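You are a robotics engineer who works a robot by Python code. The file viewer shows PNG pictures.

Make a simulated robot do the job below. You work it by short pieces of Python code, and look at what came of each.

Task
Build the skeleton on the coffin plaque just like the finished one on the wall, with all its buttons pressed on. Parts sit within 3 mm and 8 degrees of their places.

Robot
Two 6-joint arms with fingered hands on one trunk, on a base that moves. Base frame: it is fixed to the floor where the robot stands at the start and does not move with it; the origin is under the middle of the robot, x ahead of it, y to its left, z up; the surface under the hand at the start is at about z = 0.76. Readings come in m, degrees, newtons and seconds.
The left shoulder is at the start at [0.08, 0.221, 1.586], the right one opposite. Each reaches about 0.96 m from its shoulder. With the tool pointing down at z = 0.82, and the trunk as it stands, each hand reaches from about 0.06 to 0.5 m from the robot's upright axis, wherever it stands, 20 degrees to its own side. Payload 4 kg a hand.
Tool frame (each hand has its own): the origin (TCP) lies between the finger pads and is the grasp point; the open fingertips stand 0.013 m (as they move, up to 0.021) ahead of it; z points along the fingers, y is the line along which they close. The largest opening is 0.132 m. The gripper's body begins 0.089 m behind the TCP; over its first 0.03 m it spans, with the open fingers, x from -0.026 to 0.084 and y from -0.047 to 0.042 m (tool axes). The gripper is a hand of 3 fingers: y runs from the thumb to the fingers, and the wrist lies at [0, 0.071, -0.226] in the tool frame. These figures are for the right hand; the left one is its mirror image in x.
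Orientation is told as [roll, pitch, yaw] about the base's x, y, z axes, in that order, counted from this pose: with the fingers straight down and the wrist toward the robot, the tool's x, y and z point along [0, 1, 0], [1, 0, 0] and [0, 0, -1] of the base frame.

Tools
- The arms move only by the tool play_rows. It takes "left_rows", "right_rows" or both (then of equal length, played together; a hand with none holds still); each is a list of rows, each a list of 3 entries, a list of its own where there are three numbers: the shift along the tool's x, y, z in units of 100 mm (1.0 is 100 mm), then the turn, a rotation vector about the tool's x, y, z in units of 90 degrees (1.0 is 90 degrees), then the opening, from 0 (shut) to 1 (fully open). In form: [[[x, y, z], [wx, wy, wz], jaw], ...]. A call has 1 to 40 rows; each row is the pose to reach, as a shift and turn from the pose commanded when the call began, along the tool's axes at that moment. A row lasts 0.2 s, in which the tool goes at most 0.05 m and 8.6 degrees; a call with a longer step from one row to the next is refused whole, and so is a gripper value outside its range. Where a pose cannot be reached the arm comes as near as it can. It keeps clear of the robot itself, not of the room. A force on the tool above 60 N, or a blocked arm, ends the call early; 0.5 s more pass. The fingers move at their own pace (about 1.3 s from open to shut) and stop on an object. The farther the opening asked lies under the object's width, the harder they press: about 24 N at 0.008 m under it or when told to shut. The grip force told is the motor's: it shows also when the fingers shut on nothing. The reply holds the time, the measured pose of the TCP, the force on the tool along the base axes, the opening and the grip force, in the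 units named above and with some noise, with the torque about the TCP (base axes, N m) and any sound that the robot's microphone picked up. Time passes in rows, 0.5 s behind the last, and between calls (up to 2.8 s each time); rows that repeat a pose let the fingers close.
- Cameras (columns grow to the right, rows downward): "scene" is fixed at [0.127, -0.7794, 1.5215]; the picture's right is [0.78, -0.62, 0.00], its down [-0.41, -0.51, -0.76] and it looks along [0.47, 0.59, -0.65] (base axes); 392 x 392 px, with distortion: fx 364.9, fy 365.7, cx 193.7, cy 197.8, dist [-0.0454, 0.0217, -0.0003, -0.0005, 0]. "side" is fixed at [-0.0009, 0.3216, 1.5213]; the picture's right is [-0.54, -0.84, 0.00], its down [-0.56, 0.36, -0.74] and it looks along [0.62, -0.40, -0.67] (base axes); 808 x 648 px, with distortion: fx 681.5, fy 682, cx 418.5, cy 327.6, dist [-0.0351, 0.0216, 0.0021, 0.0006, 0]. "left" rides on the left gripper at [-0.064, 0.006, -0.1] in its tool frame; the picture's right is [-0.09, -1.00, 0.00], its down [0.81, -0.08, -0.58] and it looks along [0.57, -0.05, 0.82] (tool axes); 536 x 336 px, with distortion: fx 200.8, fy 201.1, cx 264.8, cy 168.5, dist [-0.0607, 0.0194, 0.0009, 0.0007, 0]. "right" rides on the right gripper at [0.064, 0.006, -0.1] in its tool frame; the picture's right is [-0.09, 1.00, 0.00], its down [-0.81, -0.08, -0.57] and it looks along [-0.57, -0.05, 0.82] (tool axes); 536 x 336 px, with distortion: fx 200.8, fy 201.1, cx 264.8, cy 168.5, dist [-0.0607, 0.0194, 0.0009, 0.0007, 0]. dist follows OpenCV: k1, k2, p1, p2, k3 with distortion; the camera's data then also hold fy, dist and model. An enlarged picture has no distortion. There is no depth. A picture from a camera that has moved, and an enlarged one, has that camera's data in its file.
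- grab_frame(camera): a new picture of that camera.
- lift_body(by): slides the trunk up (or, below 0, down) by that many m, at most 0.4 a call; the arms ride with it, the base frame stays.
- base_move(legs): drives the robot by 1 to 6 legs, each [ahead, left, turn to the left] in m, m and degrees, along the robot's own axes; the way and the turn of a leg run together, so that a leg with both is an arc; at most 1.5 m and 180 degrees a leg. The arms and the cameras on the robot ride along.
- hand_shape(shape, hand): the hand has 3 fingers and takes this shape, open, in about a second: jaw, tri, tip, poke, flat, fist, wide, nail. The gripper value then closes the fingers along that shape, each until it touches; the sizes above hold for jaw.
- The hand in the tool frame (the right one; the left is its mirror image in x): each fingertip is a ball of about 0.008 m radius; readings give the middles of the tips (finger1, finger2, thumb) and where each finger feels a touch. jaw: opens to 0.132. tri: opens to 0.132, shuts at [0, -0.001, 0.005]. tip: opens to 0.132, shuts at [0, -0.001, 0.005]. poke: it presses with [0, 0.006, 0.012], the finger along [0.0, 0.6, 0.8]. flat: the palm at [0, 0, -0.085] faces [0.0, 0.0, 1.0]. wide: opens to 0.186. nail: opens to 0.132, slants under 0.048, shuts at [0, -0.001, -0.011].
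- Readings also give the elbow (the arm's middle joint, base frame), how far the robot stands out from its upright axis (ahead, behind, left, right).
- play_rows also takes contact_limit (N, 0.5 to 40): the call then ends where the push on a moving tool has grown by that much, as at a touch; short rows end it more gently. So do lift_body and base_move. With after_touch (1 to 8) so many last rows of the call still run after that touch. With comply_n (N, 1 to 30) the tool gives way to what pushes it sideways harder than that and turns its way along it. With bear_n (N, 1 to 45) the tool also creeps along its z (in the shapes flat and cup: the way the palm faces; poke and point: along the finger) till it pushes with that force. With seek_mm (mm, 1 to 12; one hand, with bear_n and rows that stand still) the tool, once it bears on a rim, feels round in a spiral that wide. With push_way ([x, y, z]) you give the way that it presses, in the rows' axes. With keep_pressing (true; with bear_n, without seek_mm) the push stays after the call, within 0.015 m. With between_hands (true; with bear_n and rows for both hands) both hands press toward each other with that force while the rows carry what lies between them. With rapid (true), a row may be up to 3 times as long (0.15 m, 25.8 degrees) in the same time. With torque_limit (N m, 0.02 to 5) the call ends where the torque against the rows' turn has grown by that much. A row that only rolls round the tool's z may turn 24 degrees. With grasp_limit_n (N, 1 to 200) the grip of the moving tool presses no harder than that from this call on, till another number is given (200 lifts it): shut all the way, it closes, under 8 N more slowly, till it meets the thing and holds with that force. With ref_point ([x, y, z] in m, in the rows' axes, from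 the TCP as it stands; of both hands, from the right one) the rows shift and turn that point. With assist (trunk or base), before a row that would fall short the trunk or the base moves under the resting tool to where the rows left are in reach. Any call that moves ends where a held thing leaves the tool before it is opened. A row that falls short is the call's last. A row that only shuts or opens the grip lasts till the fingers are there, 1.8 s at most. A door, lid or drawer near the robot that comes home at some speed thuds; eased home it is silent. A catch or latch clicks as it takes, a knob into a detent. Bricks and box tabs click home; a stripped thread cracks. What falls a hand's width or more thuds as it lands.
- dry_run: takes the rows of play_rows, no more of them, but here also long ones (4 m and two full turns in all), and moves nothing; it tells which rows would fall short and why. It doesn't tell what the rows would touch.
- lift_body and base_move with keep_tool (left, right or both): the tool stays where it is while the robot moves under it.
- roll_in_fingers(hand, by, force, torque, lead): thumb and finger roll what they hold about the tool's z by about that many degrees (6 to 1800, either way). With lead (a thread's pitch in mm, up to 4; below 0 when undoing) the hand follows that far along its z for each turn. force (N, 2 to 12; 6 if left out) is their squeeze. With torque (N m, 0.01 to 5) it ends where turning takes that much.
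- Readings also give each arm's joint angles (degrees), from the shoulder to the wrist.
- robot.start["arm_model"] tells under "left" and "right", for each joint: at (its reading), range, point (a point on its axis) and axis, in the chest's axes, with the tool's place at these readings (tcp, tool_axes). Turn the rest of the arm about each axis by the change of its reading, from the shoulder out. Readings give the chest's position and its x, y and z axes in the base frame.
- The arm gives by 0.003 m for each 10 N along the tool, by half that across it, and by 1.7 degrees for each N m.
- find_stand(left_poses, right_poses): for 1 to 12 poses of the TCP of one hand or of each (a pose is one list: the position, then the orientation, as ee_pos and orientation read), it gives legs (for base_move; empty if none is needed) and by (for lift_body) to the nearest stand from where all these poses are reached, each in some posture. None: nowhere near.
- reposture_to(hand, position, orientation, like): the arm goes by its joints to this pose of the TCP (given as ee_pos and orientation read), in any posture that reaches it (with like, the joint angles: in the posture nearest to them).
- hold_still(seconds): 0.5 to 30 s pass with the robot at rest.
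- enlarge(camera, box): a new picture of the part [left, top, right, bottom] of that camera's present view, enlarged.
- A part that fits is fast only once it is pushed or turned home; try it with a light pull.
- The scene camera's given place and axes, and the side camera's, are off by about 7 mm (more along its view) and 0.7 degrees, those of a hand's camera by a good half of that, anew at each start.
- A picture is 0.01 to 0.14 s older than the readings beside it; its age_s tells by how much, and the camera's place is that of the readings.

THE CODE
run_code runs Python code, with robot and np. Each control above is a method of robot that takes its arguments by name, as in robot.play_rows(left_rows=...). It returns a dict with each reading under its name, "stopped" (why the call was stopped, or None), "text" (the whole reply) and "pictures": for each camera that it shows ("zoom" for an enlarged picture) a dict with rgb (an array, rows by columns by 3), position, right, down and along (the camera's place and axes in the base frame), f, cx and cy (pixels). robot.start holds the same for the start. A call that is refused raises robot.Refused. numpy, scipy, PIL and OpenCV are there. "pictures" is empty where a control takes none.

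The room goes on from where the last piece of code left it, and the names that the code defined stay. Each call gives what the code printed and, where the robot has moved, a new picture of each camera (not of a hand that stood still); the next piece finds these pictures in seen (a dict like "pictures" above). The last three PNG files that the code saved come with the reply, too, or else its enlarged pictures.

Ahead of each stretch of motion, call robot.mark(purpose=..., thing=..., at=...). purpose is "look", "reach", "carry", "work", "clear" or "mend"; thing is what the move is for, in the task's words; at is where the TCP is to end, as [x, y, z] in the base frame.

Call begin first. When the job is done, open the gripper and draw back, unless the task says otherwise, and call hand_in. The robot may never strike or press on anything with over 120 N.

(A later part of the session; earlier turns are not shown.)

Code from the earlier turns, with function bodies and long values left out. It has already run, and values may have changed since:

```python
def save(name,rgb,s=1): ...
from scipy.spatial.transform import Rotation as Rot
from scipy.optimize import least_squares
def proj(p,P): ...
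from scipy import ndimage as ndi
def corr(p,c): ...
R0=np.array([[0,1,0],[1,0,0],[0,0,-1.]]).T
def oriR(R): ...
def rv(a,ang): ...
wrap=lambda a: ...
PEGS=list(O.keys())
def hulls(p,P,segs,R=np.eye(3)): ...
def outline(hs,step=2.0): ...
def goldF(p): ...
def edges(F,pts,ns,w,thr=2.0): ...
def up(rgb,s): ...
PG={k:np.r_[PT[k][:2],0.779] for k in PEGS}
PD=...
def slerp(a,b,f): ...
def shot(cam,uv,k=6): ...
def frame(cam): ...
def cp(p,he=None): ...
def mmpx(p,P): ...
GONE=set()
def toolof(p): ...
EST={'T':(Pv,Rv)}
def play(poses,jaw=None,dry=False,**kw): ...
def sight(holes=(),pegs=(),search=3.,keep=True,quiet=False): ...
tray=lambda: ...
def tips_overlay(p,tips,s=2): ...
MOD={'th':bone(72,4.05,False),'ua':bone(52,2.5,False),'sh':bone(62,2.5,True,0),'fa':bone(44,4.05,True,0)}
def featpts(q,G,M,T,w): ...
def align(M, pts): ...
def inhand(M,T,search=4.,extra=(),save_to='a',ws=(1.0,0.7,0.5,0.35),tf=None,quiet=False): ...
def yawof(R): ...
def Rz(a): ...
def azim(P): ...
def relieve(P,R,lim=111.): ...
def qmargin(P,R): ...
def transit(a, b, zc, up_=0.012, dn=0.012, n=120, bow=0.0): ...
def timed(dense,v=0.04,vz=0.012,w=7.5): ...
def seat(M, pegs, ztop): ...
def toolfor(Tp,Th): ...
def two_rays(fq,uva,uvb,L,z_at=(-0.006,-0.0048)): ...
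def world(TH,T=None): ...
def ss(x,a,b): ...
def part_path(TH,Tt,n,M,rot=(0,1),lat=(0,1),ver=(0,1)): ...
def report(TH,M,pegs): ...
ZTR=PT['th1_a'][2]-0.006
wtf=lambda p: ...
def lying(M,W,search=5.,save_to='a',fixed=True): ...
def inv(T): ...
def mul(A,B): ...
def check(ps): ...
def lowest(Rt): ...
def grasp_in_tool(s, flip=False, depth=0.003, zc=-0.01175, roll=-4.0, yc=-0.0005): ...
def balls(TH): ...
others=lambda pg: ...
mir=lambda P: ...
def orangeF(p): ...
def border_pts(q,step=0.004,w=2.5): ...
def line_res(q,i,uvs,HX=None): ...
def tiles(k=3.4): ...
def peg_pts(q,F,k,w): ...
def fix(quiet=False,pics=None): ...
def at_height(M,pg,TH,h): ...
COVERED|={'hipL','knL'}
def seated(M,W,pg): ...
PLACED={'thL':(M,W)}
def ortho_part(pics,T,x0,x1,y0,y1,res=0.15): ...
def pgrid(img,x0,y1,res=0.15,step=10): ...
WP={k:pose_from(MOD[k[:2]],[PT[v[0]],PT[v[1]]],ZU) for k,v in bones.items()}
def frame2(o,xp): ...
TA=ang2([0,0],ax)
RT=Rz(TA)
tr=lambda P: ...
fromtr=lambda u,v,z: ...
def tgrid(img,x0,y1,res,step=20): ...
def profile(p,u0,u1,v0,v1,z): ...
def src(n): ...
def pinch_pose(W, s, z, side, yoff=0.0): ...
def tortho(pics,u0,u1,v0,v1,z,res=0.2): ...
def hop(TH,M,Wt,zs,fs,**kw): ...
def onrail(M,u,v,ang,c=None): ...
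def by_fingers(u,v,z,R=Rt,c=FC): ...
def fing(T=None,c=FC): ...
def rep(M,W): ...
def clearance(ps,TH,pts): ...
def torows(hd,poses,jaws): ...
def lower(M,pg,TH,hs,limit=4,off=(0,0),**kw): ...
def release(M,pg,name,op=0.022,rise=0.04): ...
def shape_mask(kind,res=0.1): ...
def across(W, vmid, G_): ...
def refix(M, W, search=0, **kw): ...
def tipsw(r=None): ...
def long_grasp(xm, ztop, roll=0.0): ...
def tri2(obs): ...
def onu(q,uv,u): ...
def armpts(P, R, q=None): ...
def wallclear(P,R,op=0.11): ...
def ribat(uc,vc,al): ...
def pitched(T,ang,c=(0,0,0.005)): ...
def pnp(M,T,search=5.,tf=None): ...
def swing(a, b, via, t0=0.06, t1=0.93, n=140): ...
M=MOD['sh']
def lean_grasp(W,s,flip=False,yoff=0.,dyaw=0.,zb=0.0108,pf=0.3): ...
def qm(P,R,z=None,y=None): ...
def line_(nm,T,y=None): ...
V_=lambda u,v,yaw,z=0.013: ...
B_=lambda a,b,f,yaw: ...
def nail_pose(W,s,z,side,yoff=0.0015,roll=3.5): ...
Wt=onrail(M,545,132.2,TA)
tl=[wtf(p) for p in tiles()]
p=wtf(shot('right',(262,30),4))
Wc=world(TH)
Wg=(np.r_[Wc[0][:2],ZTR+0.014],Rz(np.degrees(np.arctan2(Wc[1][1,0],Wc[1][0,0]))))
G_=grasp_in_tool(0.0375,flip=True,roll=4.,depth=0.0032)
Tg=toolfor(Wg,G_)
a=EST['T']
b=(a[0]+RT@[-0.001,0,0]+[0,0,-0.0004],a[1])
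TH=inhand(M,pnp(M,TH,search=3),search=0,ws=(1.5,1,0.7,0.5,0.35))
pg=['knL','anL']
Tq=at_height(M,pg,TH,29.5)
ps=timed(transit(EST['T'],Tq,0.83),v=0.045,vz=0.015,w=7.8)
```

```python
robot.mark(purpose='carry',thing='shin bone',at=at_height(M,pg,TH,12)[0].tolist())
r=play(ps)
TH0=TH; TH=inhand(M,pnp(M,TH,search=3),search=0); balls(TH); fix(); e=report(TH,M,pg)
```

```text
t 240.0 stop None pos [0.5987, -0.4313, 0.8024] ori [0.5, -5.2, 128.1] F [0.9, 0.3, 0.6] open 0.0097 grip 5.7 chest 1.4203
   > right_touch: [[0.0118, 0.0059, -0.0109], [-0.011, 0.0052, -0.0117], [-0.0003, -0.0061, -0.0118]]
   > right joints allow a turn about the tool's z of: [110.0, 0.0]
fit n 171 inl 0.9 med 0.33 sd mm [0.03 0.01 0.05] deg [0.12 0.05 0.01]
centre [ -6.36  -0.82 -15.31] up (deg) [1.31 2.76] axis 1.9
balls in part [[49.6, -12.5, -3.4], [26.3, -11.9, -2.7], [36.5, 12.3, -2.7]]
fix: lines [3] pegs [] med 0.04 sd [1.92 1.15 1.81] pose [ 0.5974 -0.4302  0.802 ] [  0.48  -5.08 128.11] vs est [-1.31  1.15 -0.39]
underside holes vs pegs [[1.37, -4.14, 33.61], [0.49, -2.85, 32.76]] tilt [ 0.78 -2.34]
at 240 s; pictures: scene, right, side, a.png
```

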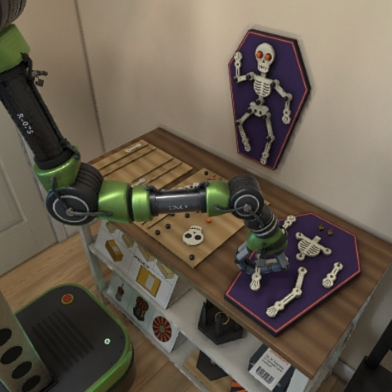

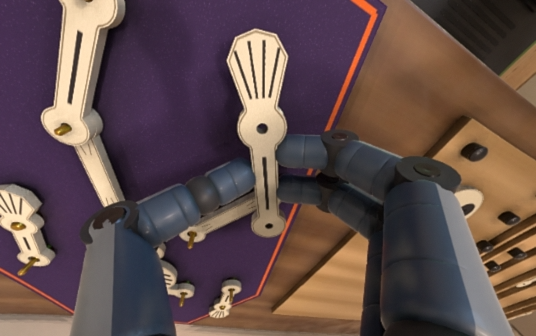

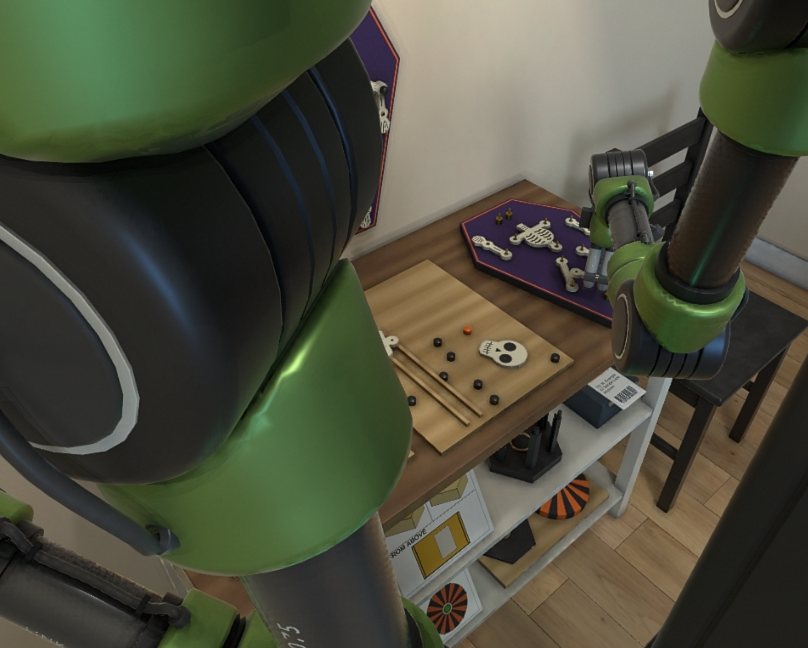

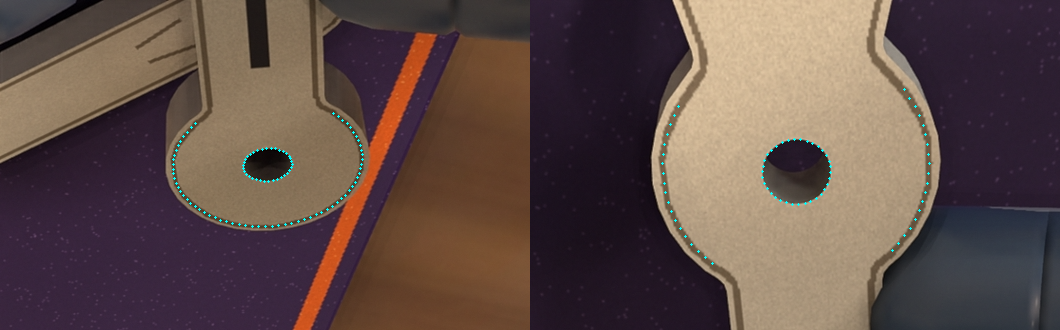

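```python
def tiles16(k=3.4): return [shot('right',(u,v),k) for v in (50,130,210,287) for u in (78,205,331,458)]
def satF(p):
    I=ndi.gaussian_filter(p['rgb'].astype(float),(0.6,0.6,0)); return 100*((I[...,0]+I[...,1])/2-I[...,2])/((I[...,0]+I[...,1])/2+I[...,2]+8)
PINLO={}; BUTTONED=set()
def pin_pts(q,F,k,w):
    P=PG[k]
    if (P-q['position'])@np.array(q['along'])<0.04 or k[:2]=='wr' or k in BUTTONED: return None
    uv=proj(q,P+[0,0,.021])[0]
    if not(10<uv[0]<F.shape[1]-10 and 10<uv[1]<F.shape[0]-10): return None
    lo=0.0175; s=mmpx(q,P+[0,0,.02]); sg=[[(PD['rp'],lo*1000),(PD['rp'],PD['hp']-PD['ch']),(PD['rtip'],PD['hp'])]]
    pts,ns=outline(hulls(q,P,sg),max(2,0.4/s)); e,ok=edges(F,pts,ns,max(2.5,w/s),1.5); pts,ns=pts[ok],ns[ok]
    if len(e)==0: return None
    val=lambda X:ndi.map_coordinates(F,[X[:,1],X[:,0]],order=1,mode='nearest'); good=(val(e-ns*3)>42)&(val(e+ns*3)<32)&(val(e+ns*6)<32)
    if good.sum()<10: return None
    return pts[good],ns[good],e[good],proj(q,P+[0,0,.021])[0]
def fix(quiet=False,show_=False):
    pics=tiles16(); Fs=[goldF(p) for p in pics]; Ss=[satF(p) for p in pics]; Gs=[p['rgb'].astype(float).mean(2) for p in pics]; x=np.zeros(6)
    LM={k:(dict(P=m['P'][m['K']>0],N=m['N'][m['K']>0],K=m['K'][m['K']>0]),W_) for k,(m,W_) in PLACED.items()}
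    for it,(wb,wm,wp) in enumerate(((5,0,0),(1.5,2.5,0),(1.2,1.3,0),(1.0,0.8,1.0),(0.7,0.5,0.5))):
        qs=[cp(corr(p,x)) for p in pics]; B=[border_pts(q,0.003,wb) for q in qs]
        BL=[(j,i,np.array([b[1] for b in bb if b[0]==i])) for j,bb in enumerate(B) for i in range(6) if sum(b[0]==i for b in bb)>=3]
        PP=[(j,k,m,.008) for j,(q,F) in enumerate(zip(qs,Fs)) for k in PEGS if wp and k not in COVERED for m in [peg_pts(q,F,k,wp)] if m]
        PP+=[(j,k,m,.021) for j,(q,F) in enumerate(zip(qs,Ss)) for k in PEGS if wp and k in COVERED for m in [pin_pts(q,F,k,wp)] if m]
        MM=[]
        if wm:
            for j,(q,G) in enumerate(zip(qs,Gs)):
                for k,(m,W_) in LM.items():
                    X=W_[0]+m['P'][::25]@W_[1].T; d=(X-q['position'])@np.array(q['along'])
                    if d.min()<0.04: continue
                    uv=proj(q,X)
                    if not ((uv[:,0]>-40)&(uv[:,0]<G.shape[1]+40)&(uv[:,1]>-40)&(uv[:,1]<G.shape[0]+40)).any(): continue
                    i,e_,n_=featpts(q,G,m,W_,wm)
                    if len(i)>=8: MM.append((j,k,W_[0]+m['P'][i]@W_[1].T,e_,n_,mmpx(q,W_[0])))
        def res(x):
            qq=[cp(corr(p,x)) for p in pics]
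            return np.concatenate([line_res(qq[j],i,u)/0.6 for j,i,u in BL]+[((m[0]+proj(qq[j],PG[k]+[0,0,z])[0]-m[3]-m[2])*m[1]).sum(1)/1.2 for j,k,m,z in PP]
               +[((proj(qq[j],X)-e_)*n_).sum(1)/(0.5/s) for j,k,X,e_,n_,s in MM]+[x[:3]/0.002,x[3:]/np.radians(0.1)])
        so=least_squares(res,x,x_scale=0.001,loss='cauchy',f_scale=2.0); x=so.x
    sdv=np.sqrt(np.diag(np.linalg.inv(so.jac.T@so.jac))); T=toolof(corr(pics[0],x))
    if not quiet: print('fix: lines',sorted({i for _,i,_ in BL}),'pegs',sorted({k for _,k,_,_ in PP}),'parts',sorted({m[1] for m in MM}),'med',round(np.median(np.abs(so.fun[:-6])),2),'sd',np.round(sdv[:3]*1000,2),'pose',T[0],np.round(oriR(T[1]),2),'vs est',np.round((T[0]-EST['T'][0])*1000,2))
    EST['T']=T
    if show_:
        f=frame('right'); q=wtf(f); img=up(f['rgb'],2)
        for k,(m,W_) in LM.items():
            X=W_[0]+m['P']@W_[1].T
            if ((X-q['position'])@np.array(q['along'])).min()>0.04:
                for u,v in (proj(q,X)+.5)*2-.5:
                    if 0<u<1072 and 0<v<672: img[int(v),int(u)]=(0,255,255)
        save('r',img)
    return T
import time as _t; t0=_t.time(); fix(show_=True); print(_t.time()-t0); e=report(TH,M,pg)
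```

```text
fix: lines [0, 3] pegs ['elL', 'elR', 'hipL', 'knR', 'shL'] parts ['faL', 'faR', 'rib', 'shR', 'thL', 'thR'] med 0.14 sd [0.04 0.05 0.04] pose [ 0.5969 -0.4301  0.8015] [  0.43  -5.13 128.11] vs est [-0.48  0.05 -0.49]
14.647806882858276
underside holes vs pegs [[0.88, -4.1, 33.15], [0.01, -2.81, 32.25]] tilt [ 0.77 -2.41]
at 240 s; pictures: r.png
```

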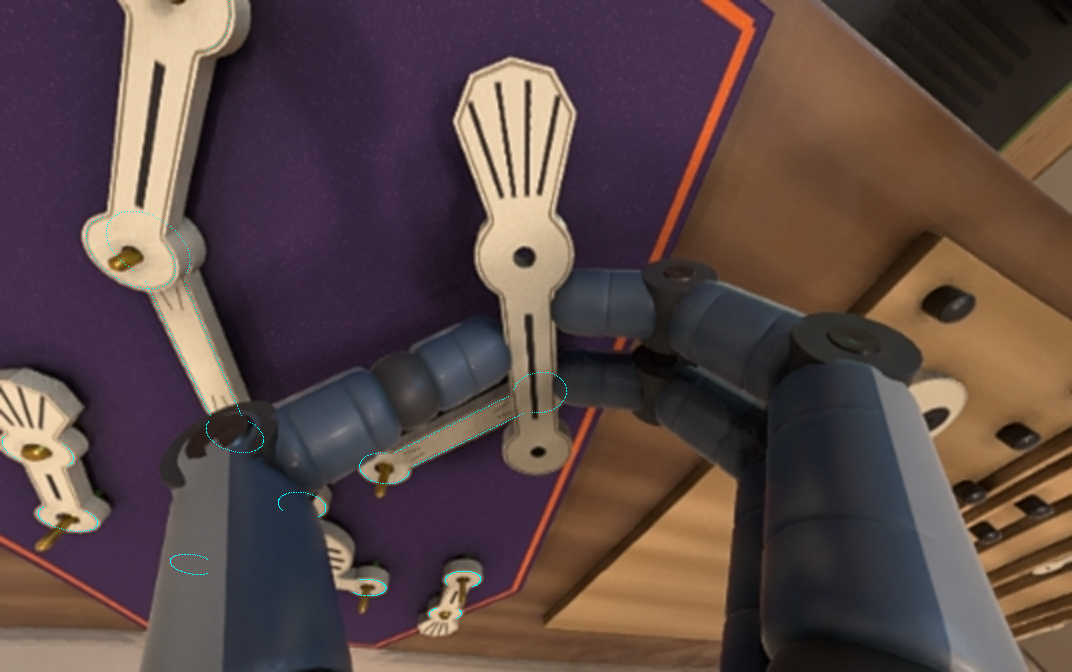

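```python
r=lower(M,pg,TH,[31,28,26.3])
TH0=TH; TH=inhand(M,TH,search=0,save_to=None); fix(); e=report(TH,M,pg); print('creep',np.round((TH[0]-TH0[0])*1000,2))
if np.linalg.norm(e[:,:2],axis=1).max()<0.9:
    r=lower(M,pg,TH,[e[:,2].mean()-0.6,23.5,21.5,19,16,13],limit=3.5)
    TH=inhand(M,TH,search=0); fix(); e=report(TH,M,pg)
save('r',frame('right')['rgb'])
```

```text
t 241.0 stop None pos [0.5991, -0.4266, 0.7931] ori [1.4, -2.5, 129.5] F [-0.3, -0.4, -0.1] open 0.0097 grip 5.8 chest 1.4203
   > right_touch: [[0.0114, 0.0068, -0.0111], [-0.0109, 0.0047, -0.0122], [0.0, -0.006, -0.0127]]
   > right joints allow a turn about the tool's z of: [110.0, 0.0]
fit n 171 inl 0.89 med 0.3 sd mm [0.03 0.01 0.05] deg [0.12 0.05 0.01]
centre [ -6.36  -0.83 -15.32] up (deg) [1.33 2.73] axis 1.92
fix: lines [0, 3] pegs ['elL', 'elR', 'hipL', 'knR', 'shR'] parts ['faL', 'faR', 'rib', 'shR', 'thL', 'thR'] med 0.14 sd [0.03 0.05 0.04] pose [ 0.5962 -0.4257  0.7939] [  1.38  -2.47 129.54] vs est [-0.47  1.49 -1.26]
underside holes vs pegs [[-0.54, 1.53, 25.04], [-0.45, 1.54, 25.04]] tilt [-0.13  0.23]
creep [ 0.01 -0.02 -0.01]
at 241 s; pictures: scene, right, side, r.png
```

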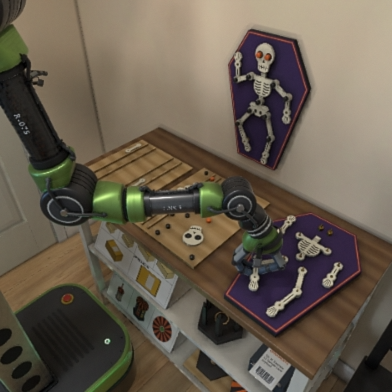

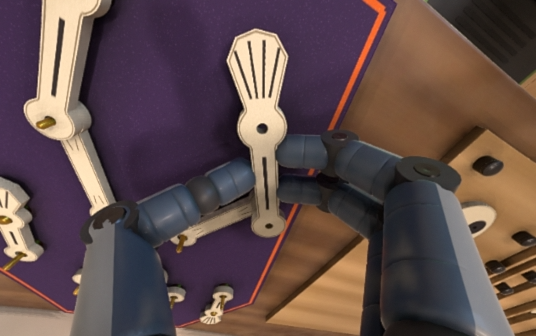

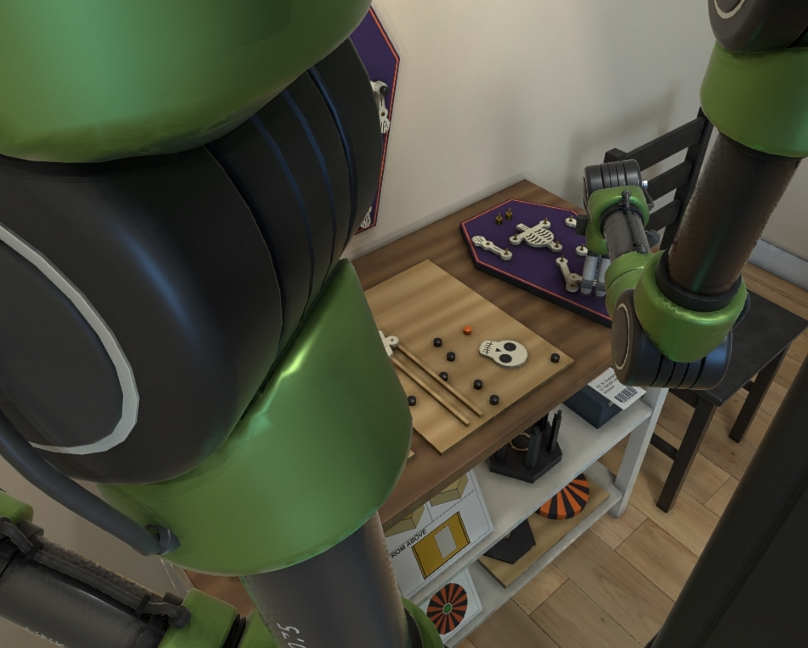

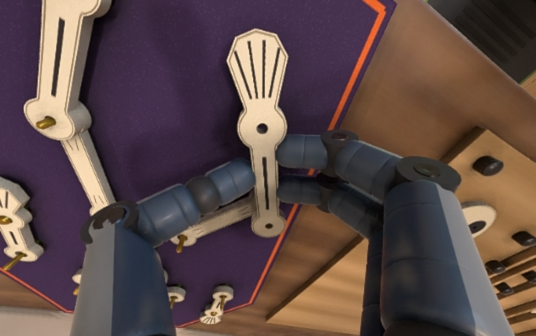

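```python
def drop_in(M,pg,e,hs,limit=3.5):
    # pure shift to the pegs' line, then straight down
    a=EST['T']; d=-np.r_[e[:,:2].mean(0),0]/1000; h0=e[:,2].mean()
    ps=[(a[0]+d,a[1])]+[(a[0]+d+[0,0,(h_-h0)/1000],a[1]) for h_ in hs]
    return play(ps,contact_limit=limit)
r=drop_in(M,pg,e,[24.2,22.5,20.5,18,15.3,13])
TH=inhand(M,TH,search=0); fix(); e=report(TH,M,pg)
```

```text
t 242.8 stop None pos [0.5997, -0.4283, 0.7822] ori [1.4, -2.5, 129.5] F [0.8, -0.5, 0.4] open 0.0097 grip 5.4 chest 1.4203
   > right_touch: [[0.0115, 0.0061, -0.0118], [-0.0112, 0.0047, -0.0119], [-0.0001, -0.0072, -0.0123]]
   > right joints allow a turn about the tool's z of: [120.0, 0.0]
fit n 149 inl 0.93 med 0.3 sd mm [0.03 0.01 0.05] deg [0.12 0.05 0.01]
centre [ -6.37  -1.13 -15.5 ] up (deg) [0.82 1.17] axis 1.84
fix: lines [3] pegs ['elL', 'hipL', 'hipR', 'knL', 'knR', 'shR'] parts ['faL', 'faR', 'rib', 'shR', 'thL', 'thR'] med 0.13 sd [0.04 0.05 0.04] pose [ 0.5963 -0.4268  0.7809] [  1.39  -2.47 129.48] vs est [-0.38  0.47 -0.96]
underside holes vs pegs [[-0.37, 0.35, 11.9], [-0.25, 0.31, 12.52]] tilt [ 1.26 -0.64]
at 243 s; pictures: scene, right, side, a.png
```

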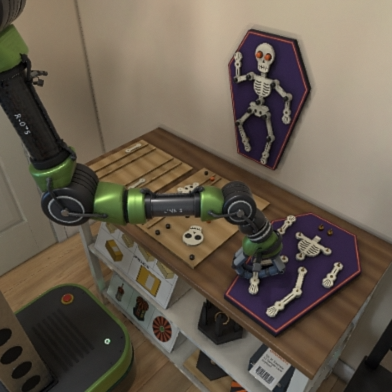

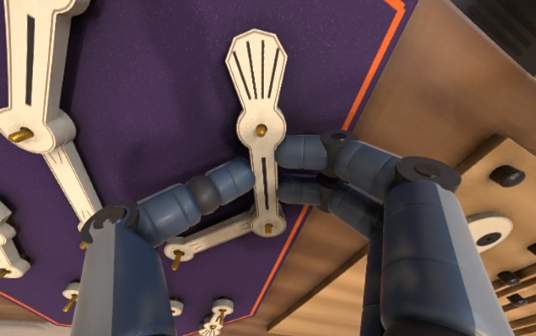

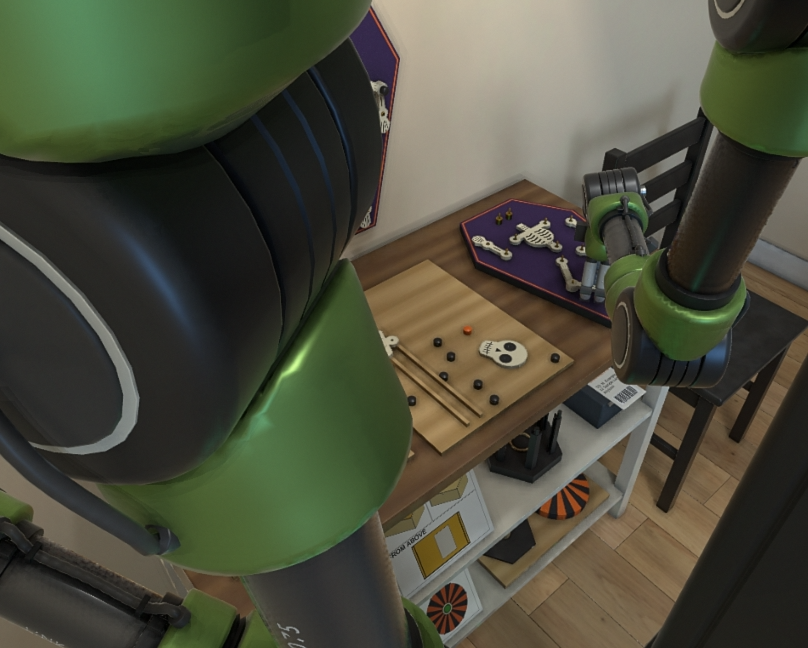

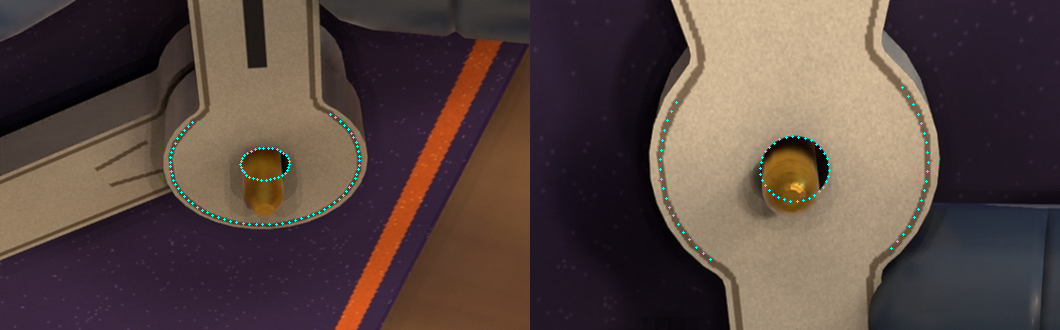

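```python
Wn=release(M,pg,'shin bone',op=0.024,rise=0.036); PLACED['shL']=(M,Wn)
def line2(nm,T,sts): print('%-14s'%nm,*['%6.0f'%min(qm(T[0]+[0,0,dz],T[1],z,y) for dz in (0,0.02)) for y,z in sts])
sts=[(0.15,1.42),(0.15,1.36),(0.068,1.42),(0.068,1.36),(0.068,1.30),(0.0,1.42),(0.0,1.36),(0.0,1.30),(-0.08,1.42),(-0.08,1.36),(-0.16,1.42),(-0.16,1.36),(-0.24,1.42),(-0.24,1.36)]
print(' '*14,*['%6.2f'%s_[0] for s_ in sts]); print(' '*14,*['%6.2f'%s_[1] for s_ in sts])
for nm,T_ in [('ua2 cage',V_(716,197,-174)),('ua2 corner138',V_(764,210,138)),('ua2 left-edge',V_(700,218,110)),('ua2 front',V_(495,200,-172)),('ua2 frontcorner',V_(498,208,-125)),('ua1 push',V_(550,12,-172)),('ua1 edge',V_(495,12,-172)),
  ('uaL long',B_('shL','elL',0.5,122.7)),('uaL long-',B_('shL','elL',0.5,-57.3)),('uaR long',B_('shR','elR',0.5,67.6)),('uaR long-',B_('shR','elR',0.5,-112.4)),('uaL cross',B_('shL','elL',0.5,-147.3)),('uaR cross',B_('shR','elR',0.5,157.6)),
  ('pel 188',B_('hipL','hipR',0.5,187.7)),('pel 98',B_('hipL','hipR',0.5,97.7)),('pel -82',B_('hipL','hipR',0.5,-82.3)),('sk 98',B_('eyeL','eyeR',0.5,97.7)),('sk 188',B_('eyeL','eyeR',0.5,187.7)),('sk -82',B_('eyeL','eyeR',0.5,-82.3))]: line2(nm,T_,sts)
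```

```text
t 245.3 stop None pos [0.5983, -0.4291, 0.8163] ori [1.5, -2.4, 129.5] F [0.8, 0.1, 0.0] open 0.0236 grip 0.1 chest 1.4203
   > right joints allow a turn about the tool's z of: [110.0, 0.0]
fix: lines [0, 1, 3] pegs ['anL', 'elL', 'elR', 'hipL', 'hipR', 'knL', 'knR', 'shL'] parts ['faL', 'faR', 'rib', 'shR', 'thL', 'thR'] med 0.13 sd [0.03 0.04 0.03] pose [ 0.5959 -0.4272  0.816 ] [  1.42  -2.41 129.48] vs est [-0.36 -0.44 -0.89]
fit n 146 inl 0.99 med 0.27 sd mm [0.03 0.02 0.09] deg [0.16 0.13 0.01]
centre [ 602.68 -423.71  795.03] up (deg) [ 0.13 -0.13] axis -142.38
SEATED? underside holes vs pegs [[-0.2, 0.42, 11.08], [-0.11, 0.42, 11.06]] tilt [ 0.13 -0.13]
                 0.15   0.15   0.07   0.07   0.07   0.00   0.00   0.00  -0.08  -0.08  -0.16  -0.16  -0.24  -0.24
                 1.42   1.36   1.42   1.36   1.30   1.42   1.36   1.30   1.42   1.36   1.42   1.36   1.42   1.36
ua2 cage           37     32     20     41     36    -99     14     41    -99    -99    -99    -99    -99    -99
ua2 corner138     -99     13    -99    -99    -99    -99    -99    -99    -99    -99    -99    -99    -99    -99
ua2 left-edge     -99     12    -99    -99      3    -99    -99    -99    -99    -99    -99    -99    -99    -99
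ua2 front          45     36     42     34     26     42     34     27     26     38    -99    -99    -99    -99
ua2 frontcorner     -6     -6      1     -0     -1      7      5      4     15     12    -99     19    -99    -99
ua1 push           17     14     32     28     24     41     36     31     47     39     47     38     27     41
ua1 edge           23     19     39     29     20     45     35     27     43     35     42     34     40     36
uaL long           20     27     38     32     28     43     38     33     46     38     40     32     34     27
uaL long-         -99    -99    -99    -99     -8    -99     -4    -13      4     -6      4     -5      7     -2
uaR long          -99    -99    -99    -99      6    -99     15     21     16     20     20     12     13      5
uaR long-         -99    -99    -99    -99    -99    -99    -99     15     15     19     27     19     29     21
uaL cross         -99     21     37     38     30     46     38     30     47     39     38     33     27     23
uaR cross         -99    -99      1      9      7      3      2      1     -7     -7      1      0     13     10
pel 188            22     45     48     42     34     41     36     31     31     27     20     17      6      5
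pel 98             28     44     48     40     32     42     34     26     35     27     28     20     21     13
pel -82           -99    -99    -99     -1    -10      4     -5    -13      2     -6      4     -3      9      1
sk 98             -99    -99    -99    -99      5    -99      6     32    -99     31     14     29     20     23
sk 188            -99    -99    -99    -99     25      3     31     27     26     21     14     11      3      1
sk -82            -99    -99    -99    -99    -99    -99    -99    -99    -99    -99    -99     14      5     16
at 245 s; pictures: scene, right, side, a.png
```

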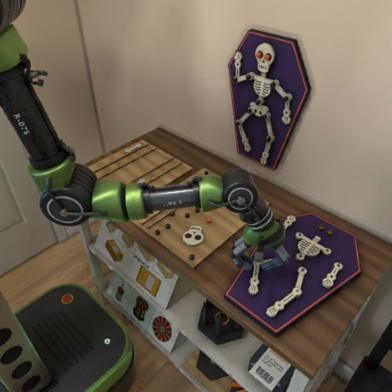

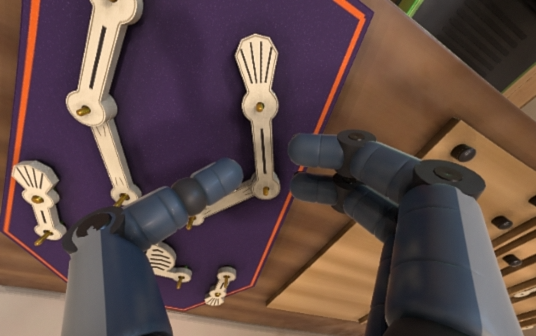

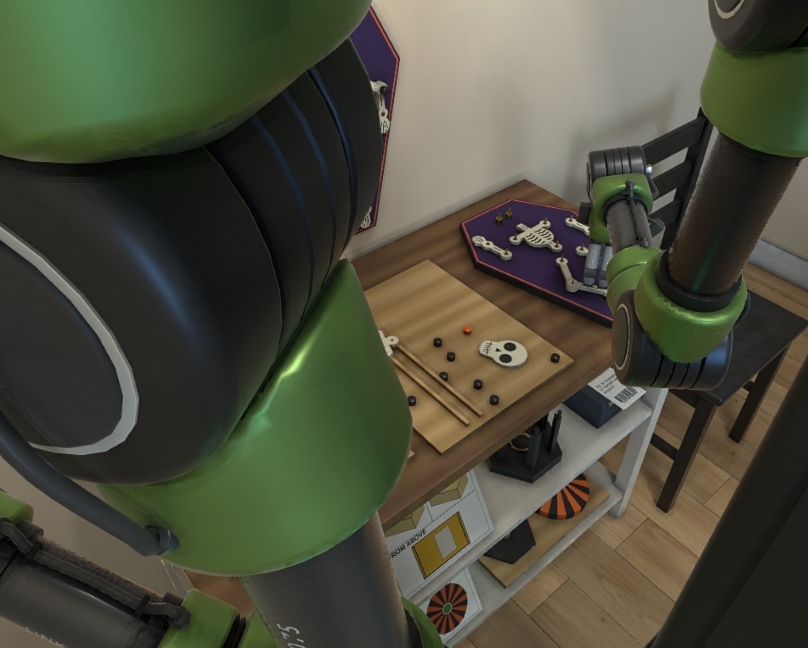

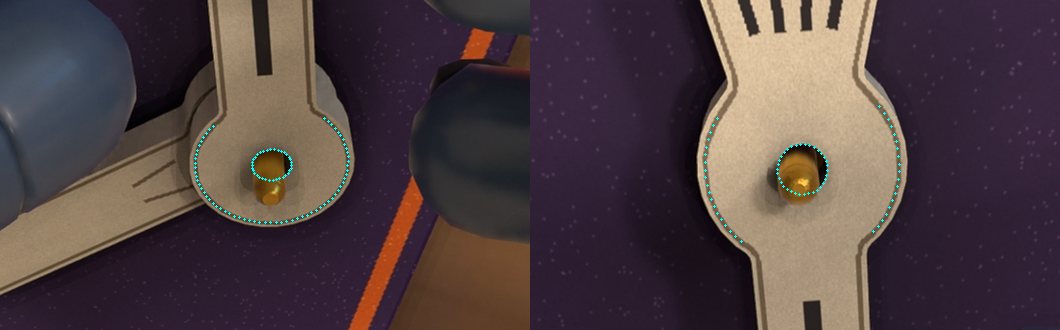

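```python
M=MOD['ua']; W=WP['ua2']; print(np.degrees(np.arctan2(W[1][1,0],W[1][0,0])))
def two_point(W,L,z):
    # thumb on the tip at hole A, finger 1 on the tip at hole B
    ax=np.degrees(np.arctan2(W[1][1,0],W[1][0,0])); R=Rz(ax-8.0)@R0; C=W[0]+W[1]@[L/2,0,0]; P=C-R@[0.006,-0.0003,0]; return np.r_[P[:2],z],R
Th=two_point(W,0.052,ZTR+0.034); print(Th[0],oriR(Th[1]),qmargin(*Th),qmargin(*two_point(W,0.052,ZTR+0.013)))
ps=timed(transit(EST['T'],Th,0.828),v=0.047,vz=0.014); check(ps)
js=[0.024+(0.078-0.024)*ss(i,3,len(ps)-3) for i in range(len(ps))]
robot.mark(purpose='reach',thing='upper arm bone',at=[*Th[0][:2],ZTR+0.013])
r=play(ps,jaw=js,grasp_limit_n=200)
o=sight(tray(),search=5,keep=False)
Wn=inhand(M,W,search=4,tf=wtf); rep(M,Wn); tipsw(); print(r['right_fingertips'])
save('r',tips_overlay(frame('right'),r['right_fingertips']))
```

```text
-171.98226671902884
[0.6813 0.2935 0.803 ] [   0.        0.     -179.9823] 27.020751630817962 14.95530181714555
rows 20 margin 8.5 end 27.0 max tilt 2.8 | every row is in reach
t 249.9 stop None pos [0.683, 0.2962, 0.8056] ori [0.1, -0.2, 179.8] F [-0.3, -0.9, -0.6] open 0.0774 grip 0.1 chest 1.4202
   > right joints allow a turn about the tool's z of: [30.0, -40.0]
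seen ['ua2_a', 'ua2_b'] pose [0.681  0.2962 0.8057] [  0.05  -0.15 179.82] vs est [-0.37  2.74  2.75] err px 0.01
fit n 303 inl 0.97 med 0.19 sd mm [0.02 0.02 0.04] deg [0.12 0.11 0.05]
centre [681.64 287.37 775.18] up (deg) [0.22 0.52] axis -171.86
[([739.94, 193.9], 6.1), ([687.94, 193.48], 6.37)] lean [0.3 0.5]
tips [[666.5, 197.0, 32.1], [670.1, 220.8, 32.1], [762.1, 195.7, 33.5]]
[[0.012, 0.0467, 0.0048], [-0.012, 0.0464, 0.0048], [0.0002, -0.0481, 0.0031]]
at 250 s; pictures: scene, right, side, a.png, r.png
```

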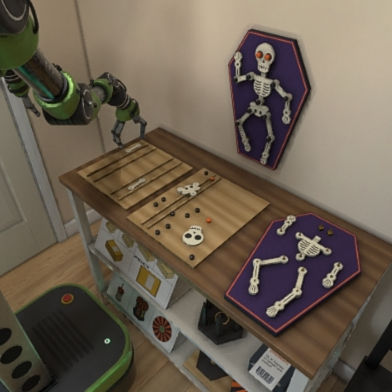

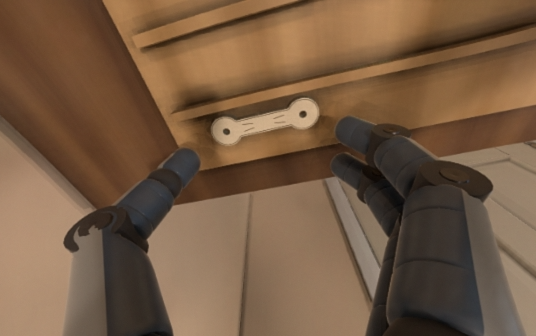

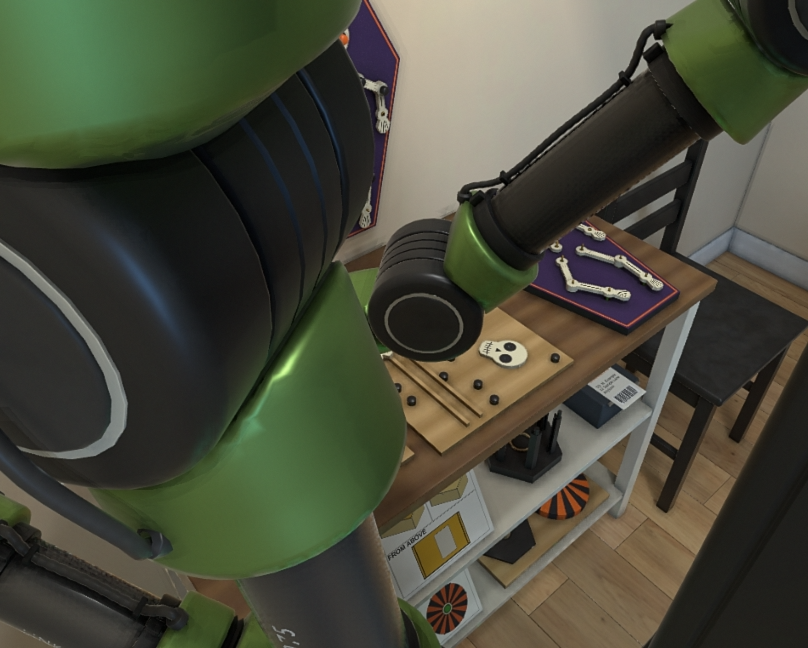

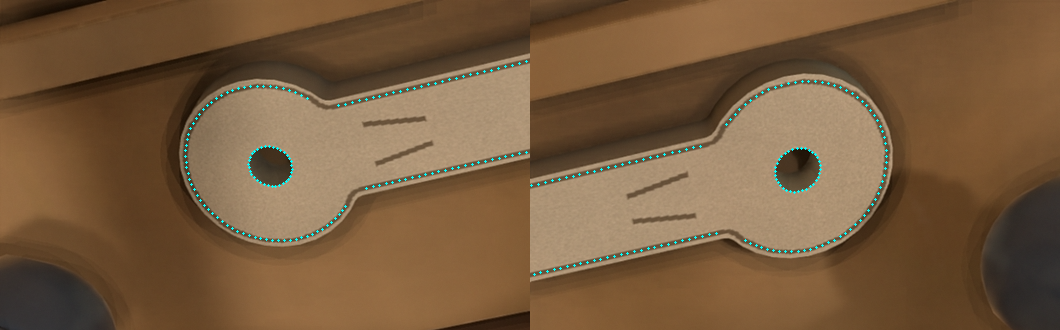

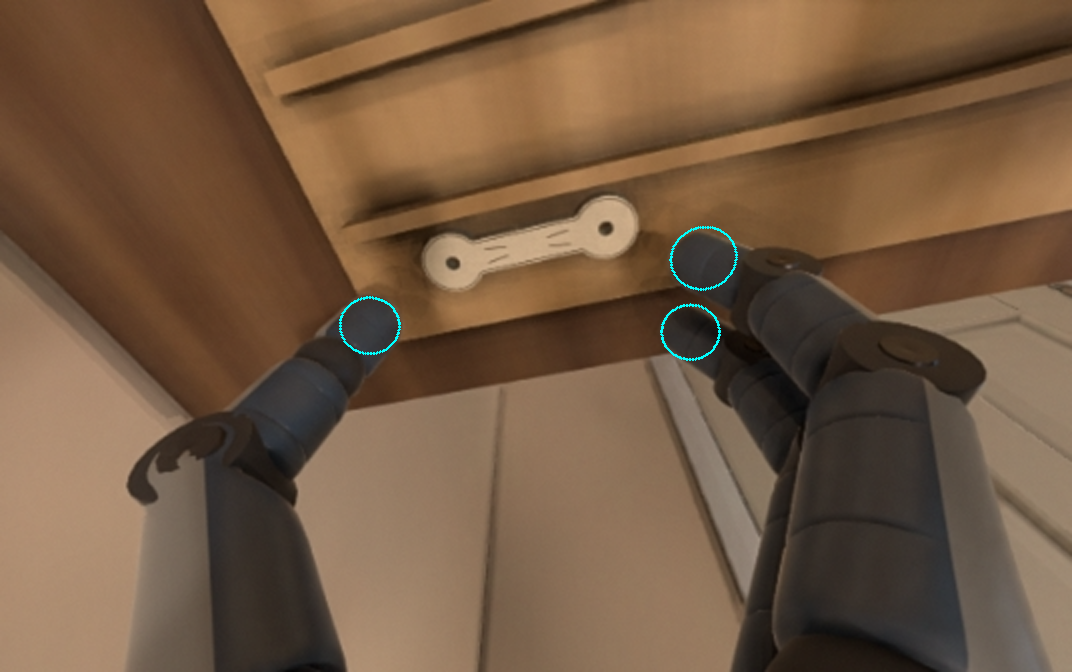

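```python
W=WP['ua2']=(np.r_[Wn[0][:2],ZTR+0.006],Rz(np.degrees(np.arctan2(Wn[1][1,0],Wn[1][0,0]))))
T2=two_point(W,0.052,ZTR); T2=(T2[0]+RT@[0,0.0005,0],T2[1]@rv([1,0,0],np.radians(-0.4)))
ps=[(np.r_[T2[0][:2],ZTR+z/1000],T2[1]) for z in (32,27,22,18,15.5,13.5,12,10.5)]
r=play(ps,contact_limit=2.)
TH=refix(M,W,search=4); balls(TH); tipsw()
```

```text
t 252.2 stop stopped in row 8 (right hand): the force on the tool changed by as much as was asked; the commanded pose now lies on the row's line, as far along as the tool got pos [0.6843, 0.293, 0.7836] ori [-0.1, -0.6, -179.8] F [-0.6, 0.3, 0.6] open 0.0774 grip 0.0 chest 1.4202
   > right joints allow a turn about the tool's z of: [20.0, -40.0]
   > stopped in row 8 (right hand): the force on the tool changed by as much as was asked; the commanded pose now lies on the row's line, as far along as the tool got
fit n 282 inl 0.97 med 0.21 sd mm [0.01 0.01 0.03] deg [0.09 0.09 0.05]
centre [5.55 1.4  7.82] up (deg) [-0.46  0.42] axis 82.17
refix [ 0.84 -0.08 -0.93] tcp [716.13 198.99] 13.82
balls in part [[71.7, 0.2, 3.3], [68.2, -23.5, 3.5], [-23.8, 1.5, 4.4]]
tips [[668.2, 193.2, 9.5], [671.6, 216.9, 9.5], [763.8, 192.5, 10.2]]
at 252 s; pictures: scene, right, side, a.png
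```

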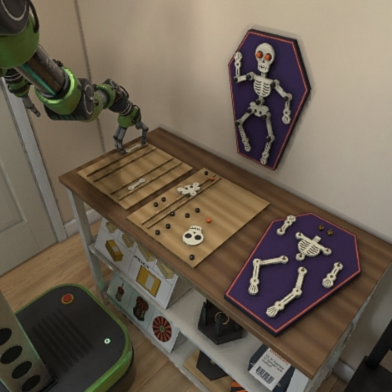

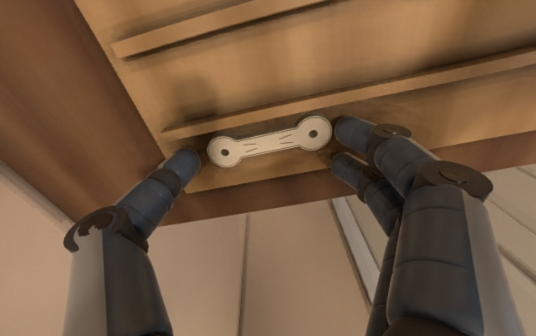

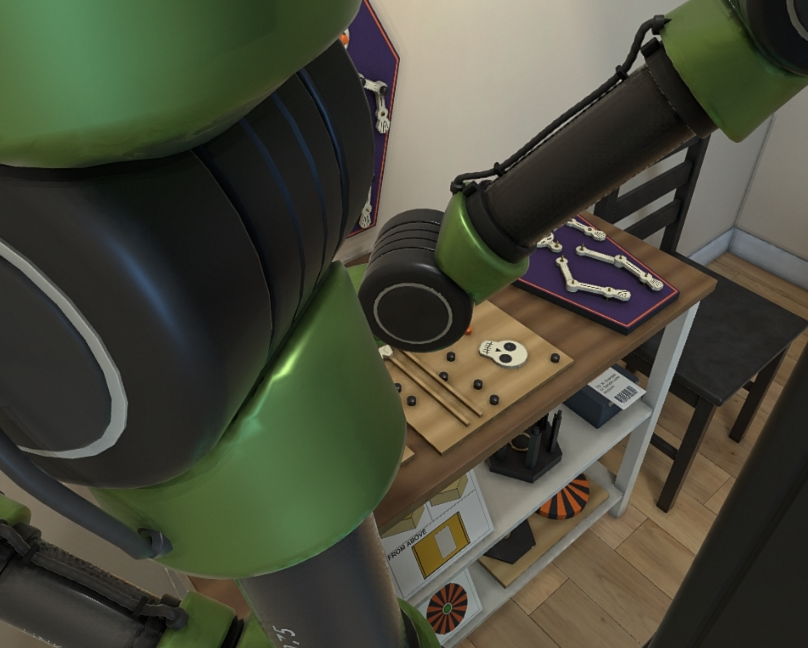

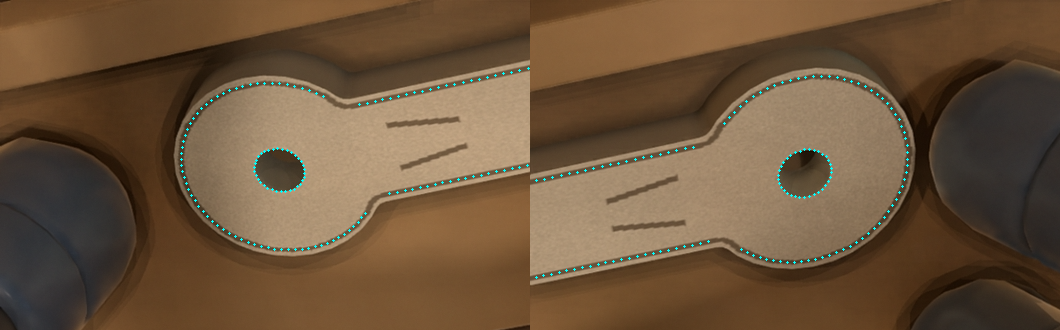

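```python
a=EST['T']; b=(a[0]+RT@[-0.0018,0.0006,0]+[0,0,-0.0008],a[1])
r=play([b,b],jaw=[0.074,0.0655],grasp_limit_n=2,bear_n=3)
TH=refix(M,W,search=4); balls(TH); tipsw()
```

```text
t 253.3 stop None pos [0.6824, 0.2914, 0.7821] ori [-0.1, -0.5, -179.8] F [0.8, -0.2, 2.2] open 0.069 grip 2.0 chest 1.4202
   > right_touch: [[0.0118, 0.0358, 0.0069], -, [0.0014, -0.0426, 0.0097]]
   > right joints allow a turn about the tool's z of: [20.0, -40.0]
fit n 268 inl 0.95 med 0.21 sd mm [0.02 0.01 0.03] deg [0.09 0.09 0.05]
centre [ 5.96 -0.38  6.27] up (deg) [-0.48  0.38] axis 81.26
refix [ 0.09  2.01 -0.03] tcp [714.39 199.64] 12.29
balls in part [[68.8, -0.9, 3.4], [63.7, -23.6, 3.8], [-16.9, 0.6, 3.2]]
tips [[671.1, 193.6, 9.5], [675.7, 216.5, 9.8], [756.8, 194.1, 9.1]]
at 253 s; pictures: scene, right, side, a.png
```

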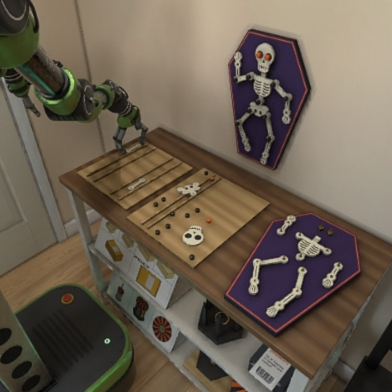

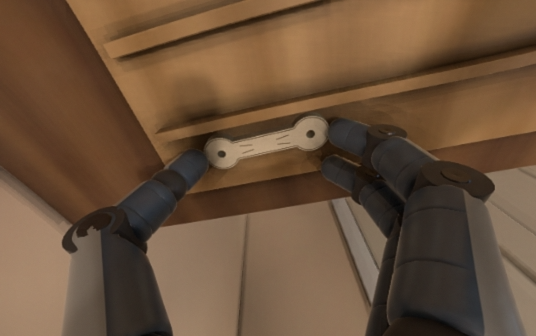

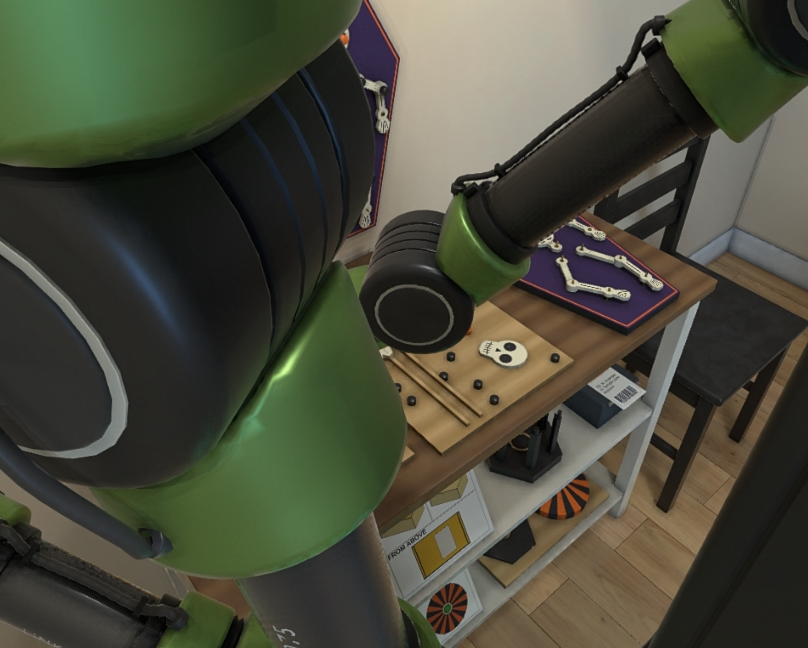

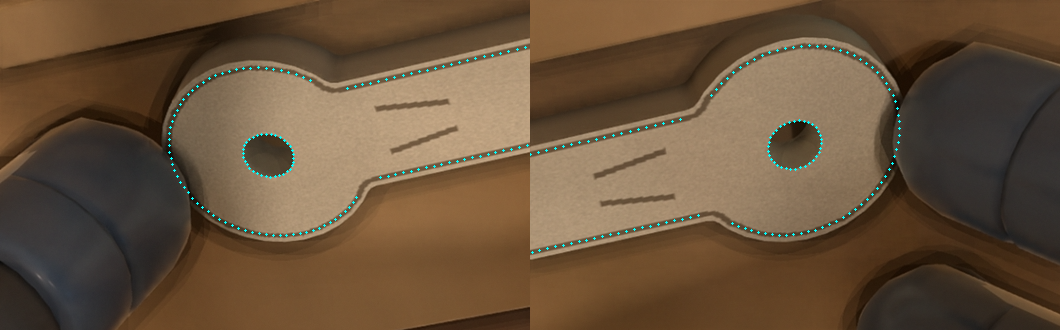

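```python
cm=np.array([0.026,0,0]); W0_=world(TH); c0=tr(W0_[0]+W0_[1]@cm); a0=np.degrees(np.arctan2(W0_[1][1,0],W0_[1][0,0]))-TA; print(c0,a0)
def ua_at(u,v,ang): R=Rz(TA+ang); return fromtr(u,v,ZTR+0.006)-R@cm,R
dn=[]
for f in np.linspace(0,1,60):
    g=ss(f,0.62,1.0); dn.append(toolfor(ua_at(c0[0]+(501.5-c0[0])*f,c0[1]+(200.5-c0[1])*ss(f,0,0.3)+(215-200.5)*g,a0+wrap(205-a0)*g),(TH[0],Rot.from_matrix(TH[1]).as_matrix())))
a=EST['T']; R_=dn[0][1].T@a[1]; dn=[(np.r_[p_[0][:2],a[0][2]],p_[1]@R_) for p_ in dn]
ps=timed(dn,v=0.018,vz=0.012,w=5); check(ps); print(np.round(dn[0][0]-a[0],4))
robot.mark(purpose='work',thing='upper arm bone',at=ps[-1][0].tolist())
r=play(ps,bear_n=3.2); GONE.add('ua2')
TH=inhand(M,pnp(M,TH,search=6),search=0,ws=(1.5,1,0.7,0.5,0.35)); balls(TH); rep(M,world(TH))
tl=[wtf(p) for p in tiles()]; save('b',tortho(tl,440,580,150,270,ZTR,0.17))
```

```text
[713.9376 193.691 ] -178.7446023208278
rows 15 margin 21.7 end 43.5 max tilt 0.5 | every row is in reach
[-0. -0.  0.]
t 256.9 stop None pos [0.4667, 0.2841, 0.7818] ori [0.1, -0.3, -156.0] F [1.2, 0.2, 0.8] open 0.0686 grip 2.1 chest 1.4205
   > right_touch: [[0.0118, 0.0359, 0.0063], -, [0.0006, -0.0364, 0.0057]]
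   > right joints allow a turn about the tool's z of: [110.0, -30.0]
fit n 267 inl 0.95 med 0.21 sd mm [0.02 0.01 0.04] deg [0.09 0.09 0.05]
centre [ 6.61 -0.61  5.87] up (deg) [-0.29  0.41] axis 80.62
balls in part [[68.9, -2.0, 3.1], [63.6, -24.7, 3.4], [-16.7, 0.4, 2.8]]
[([526.33, 224.26], 7.01), ([479.47, 201.71], 6.96)] lean [-0.2  0.3]
at 257 s; pictures: scene, right, side, a.png, b.png
```

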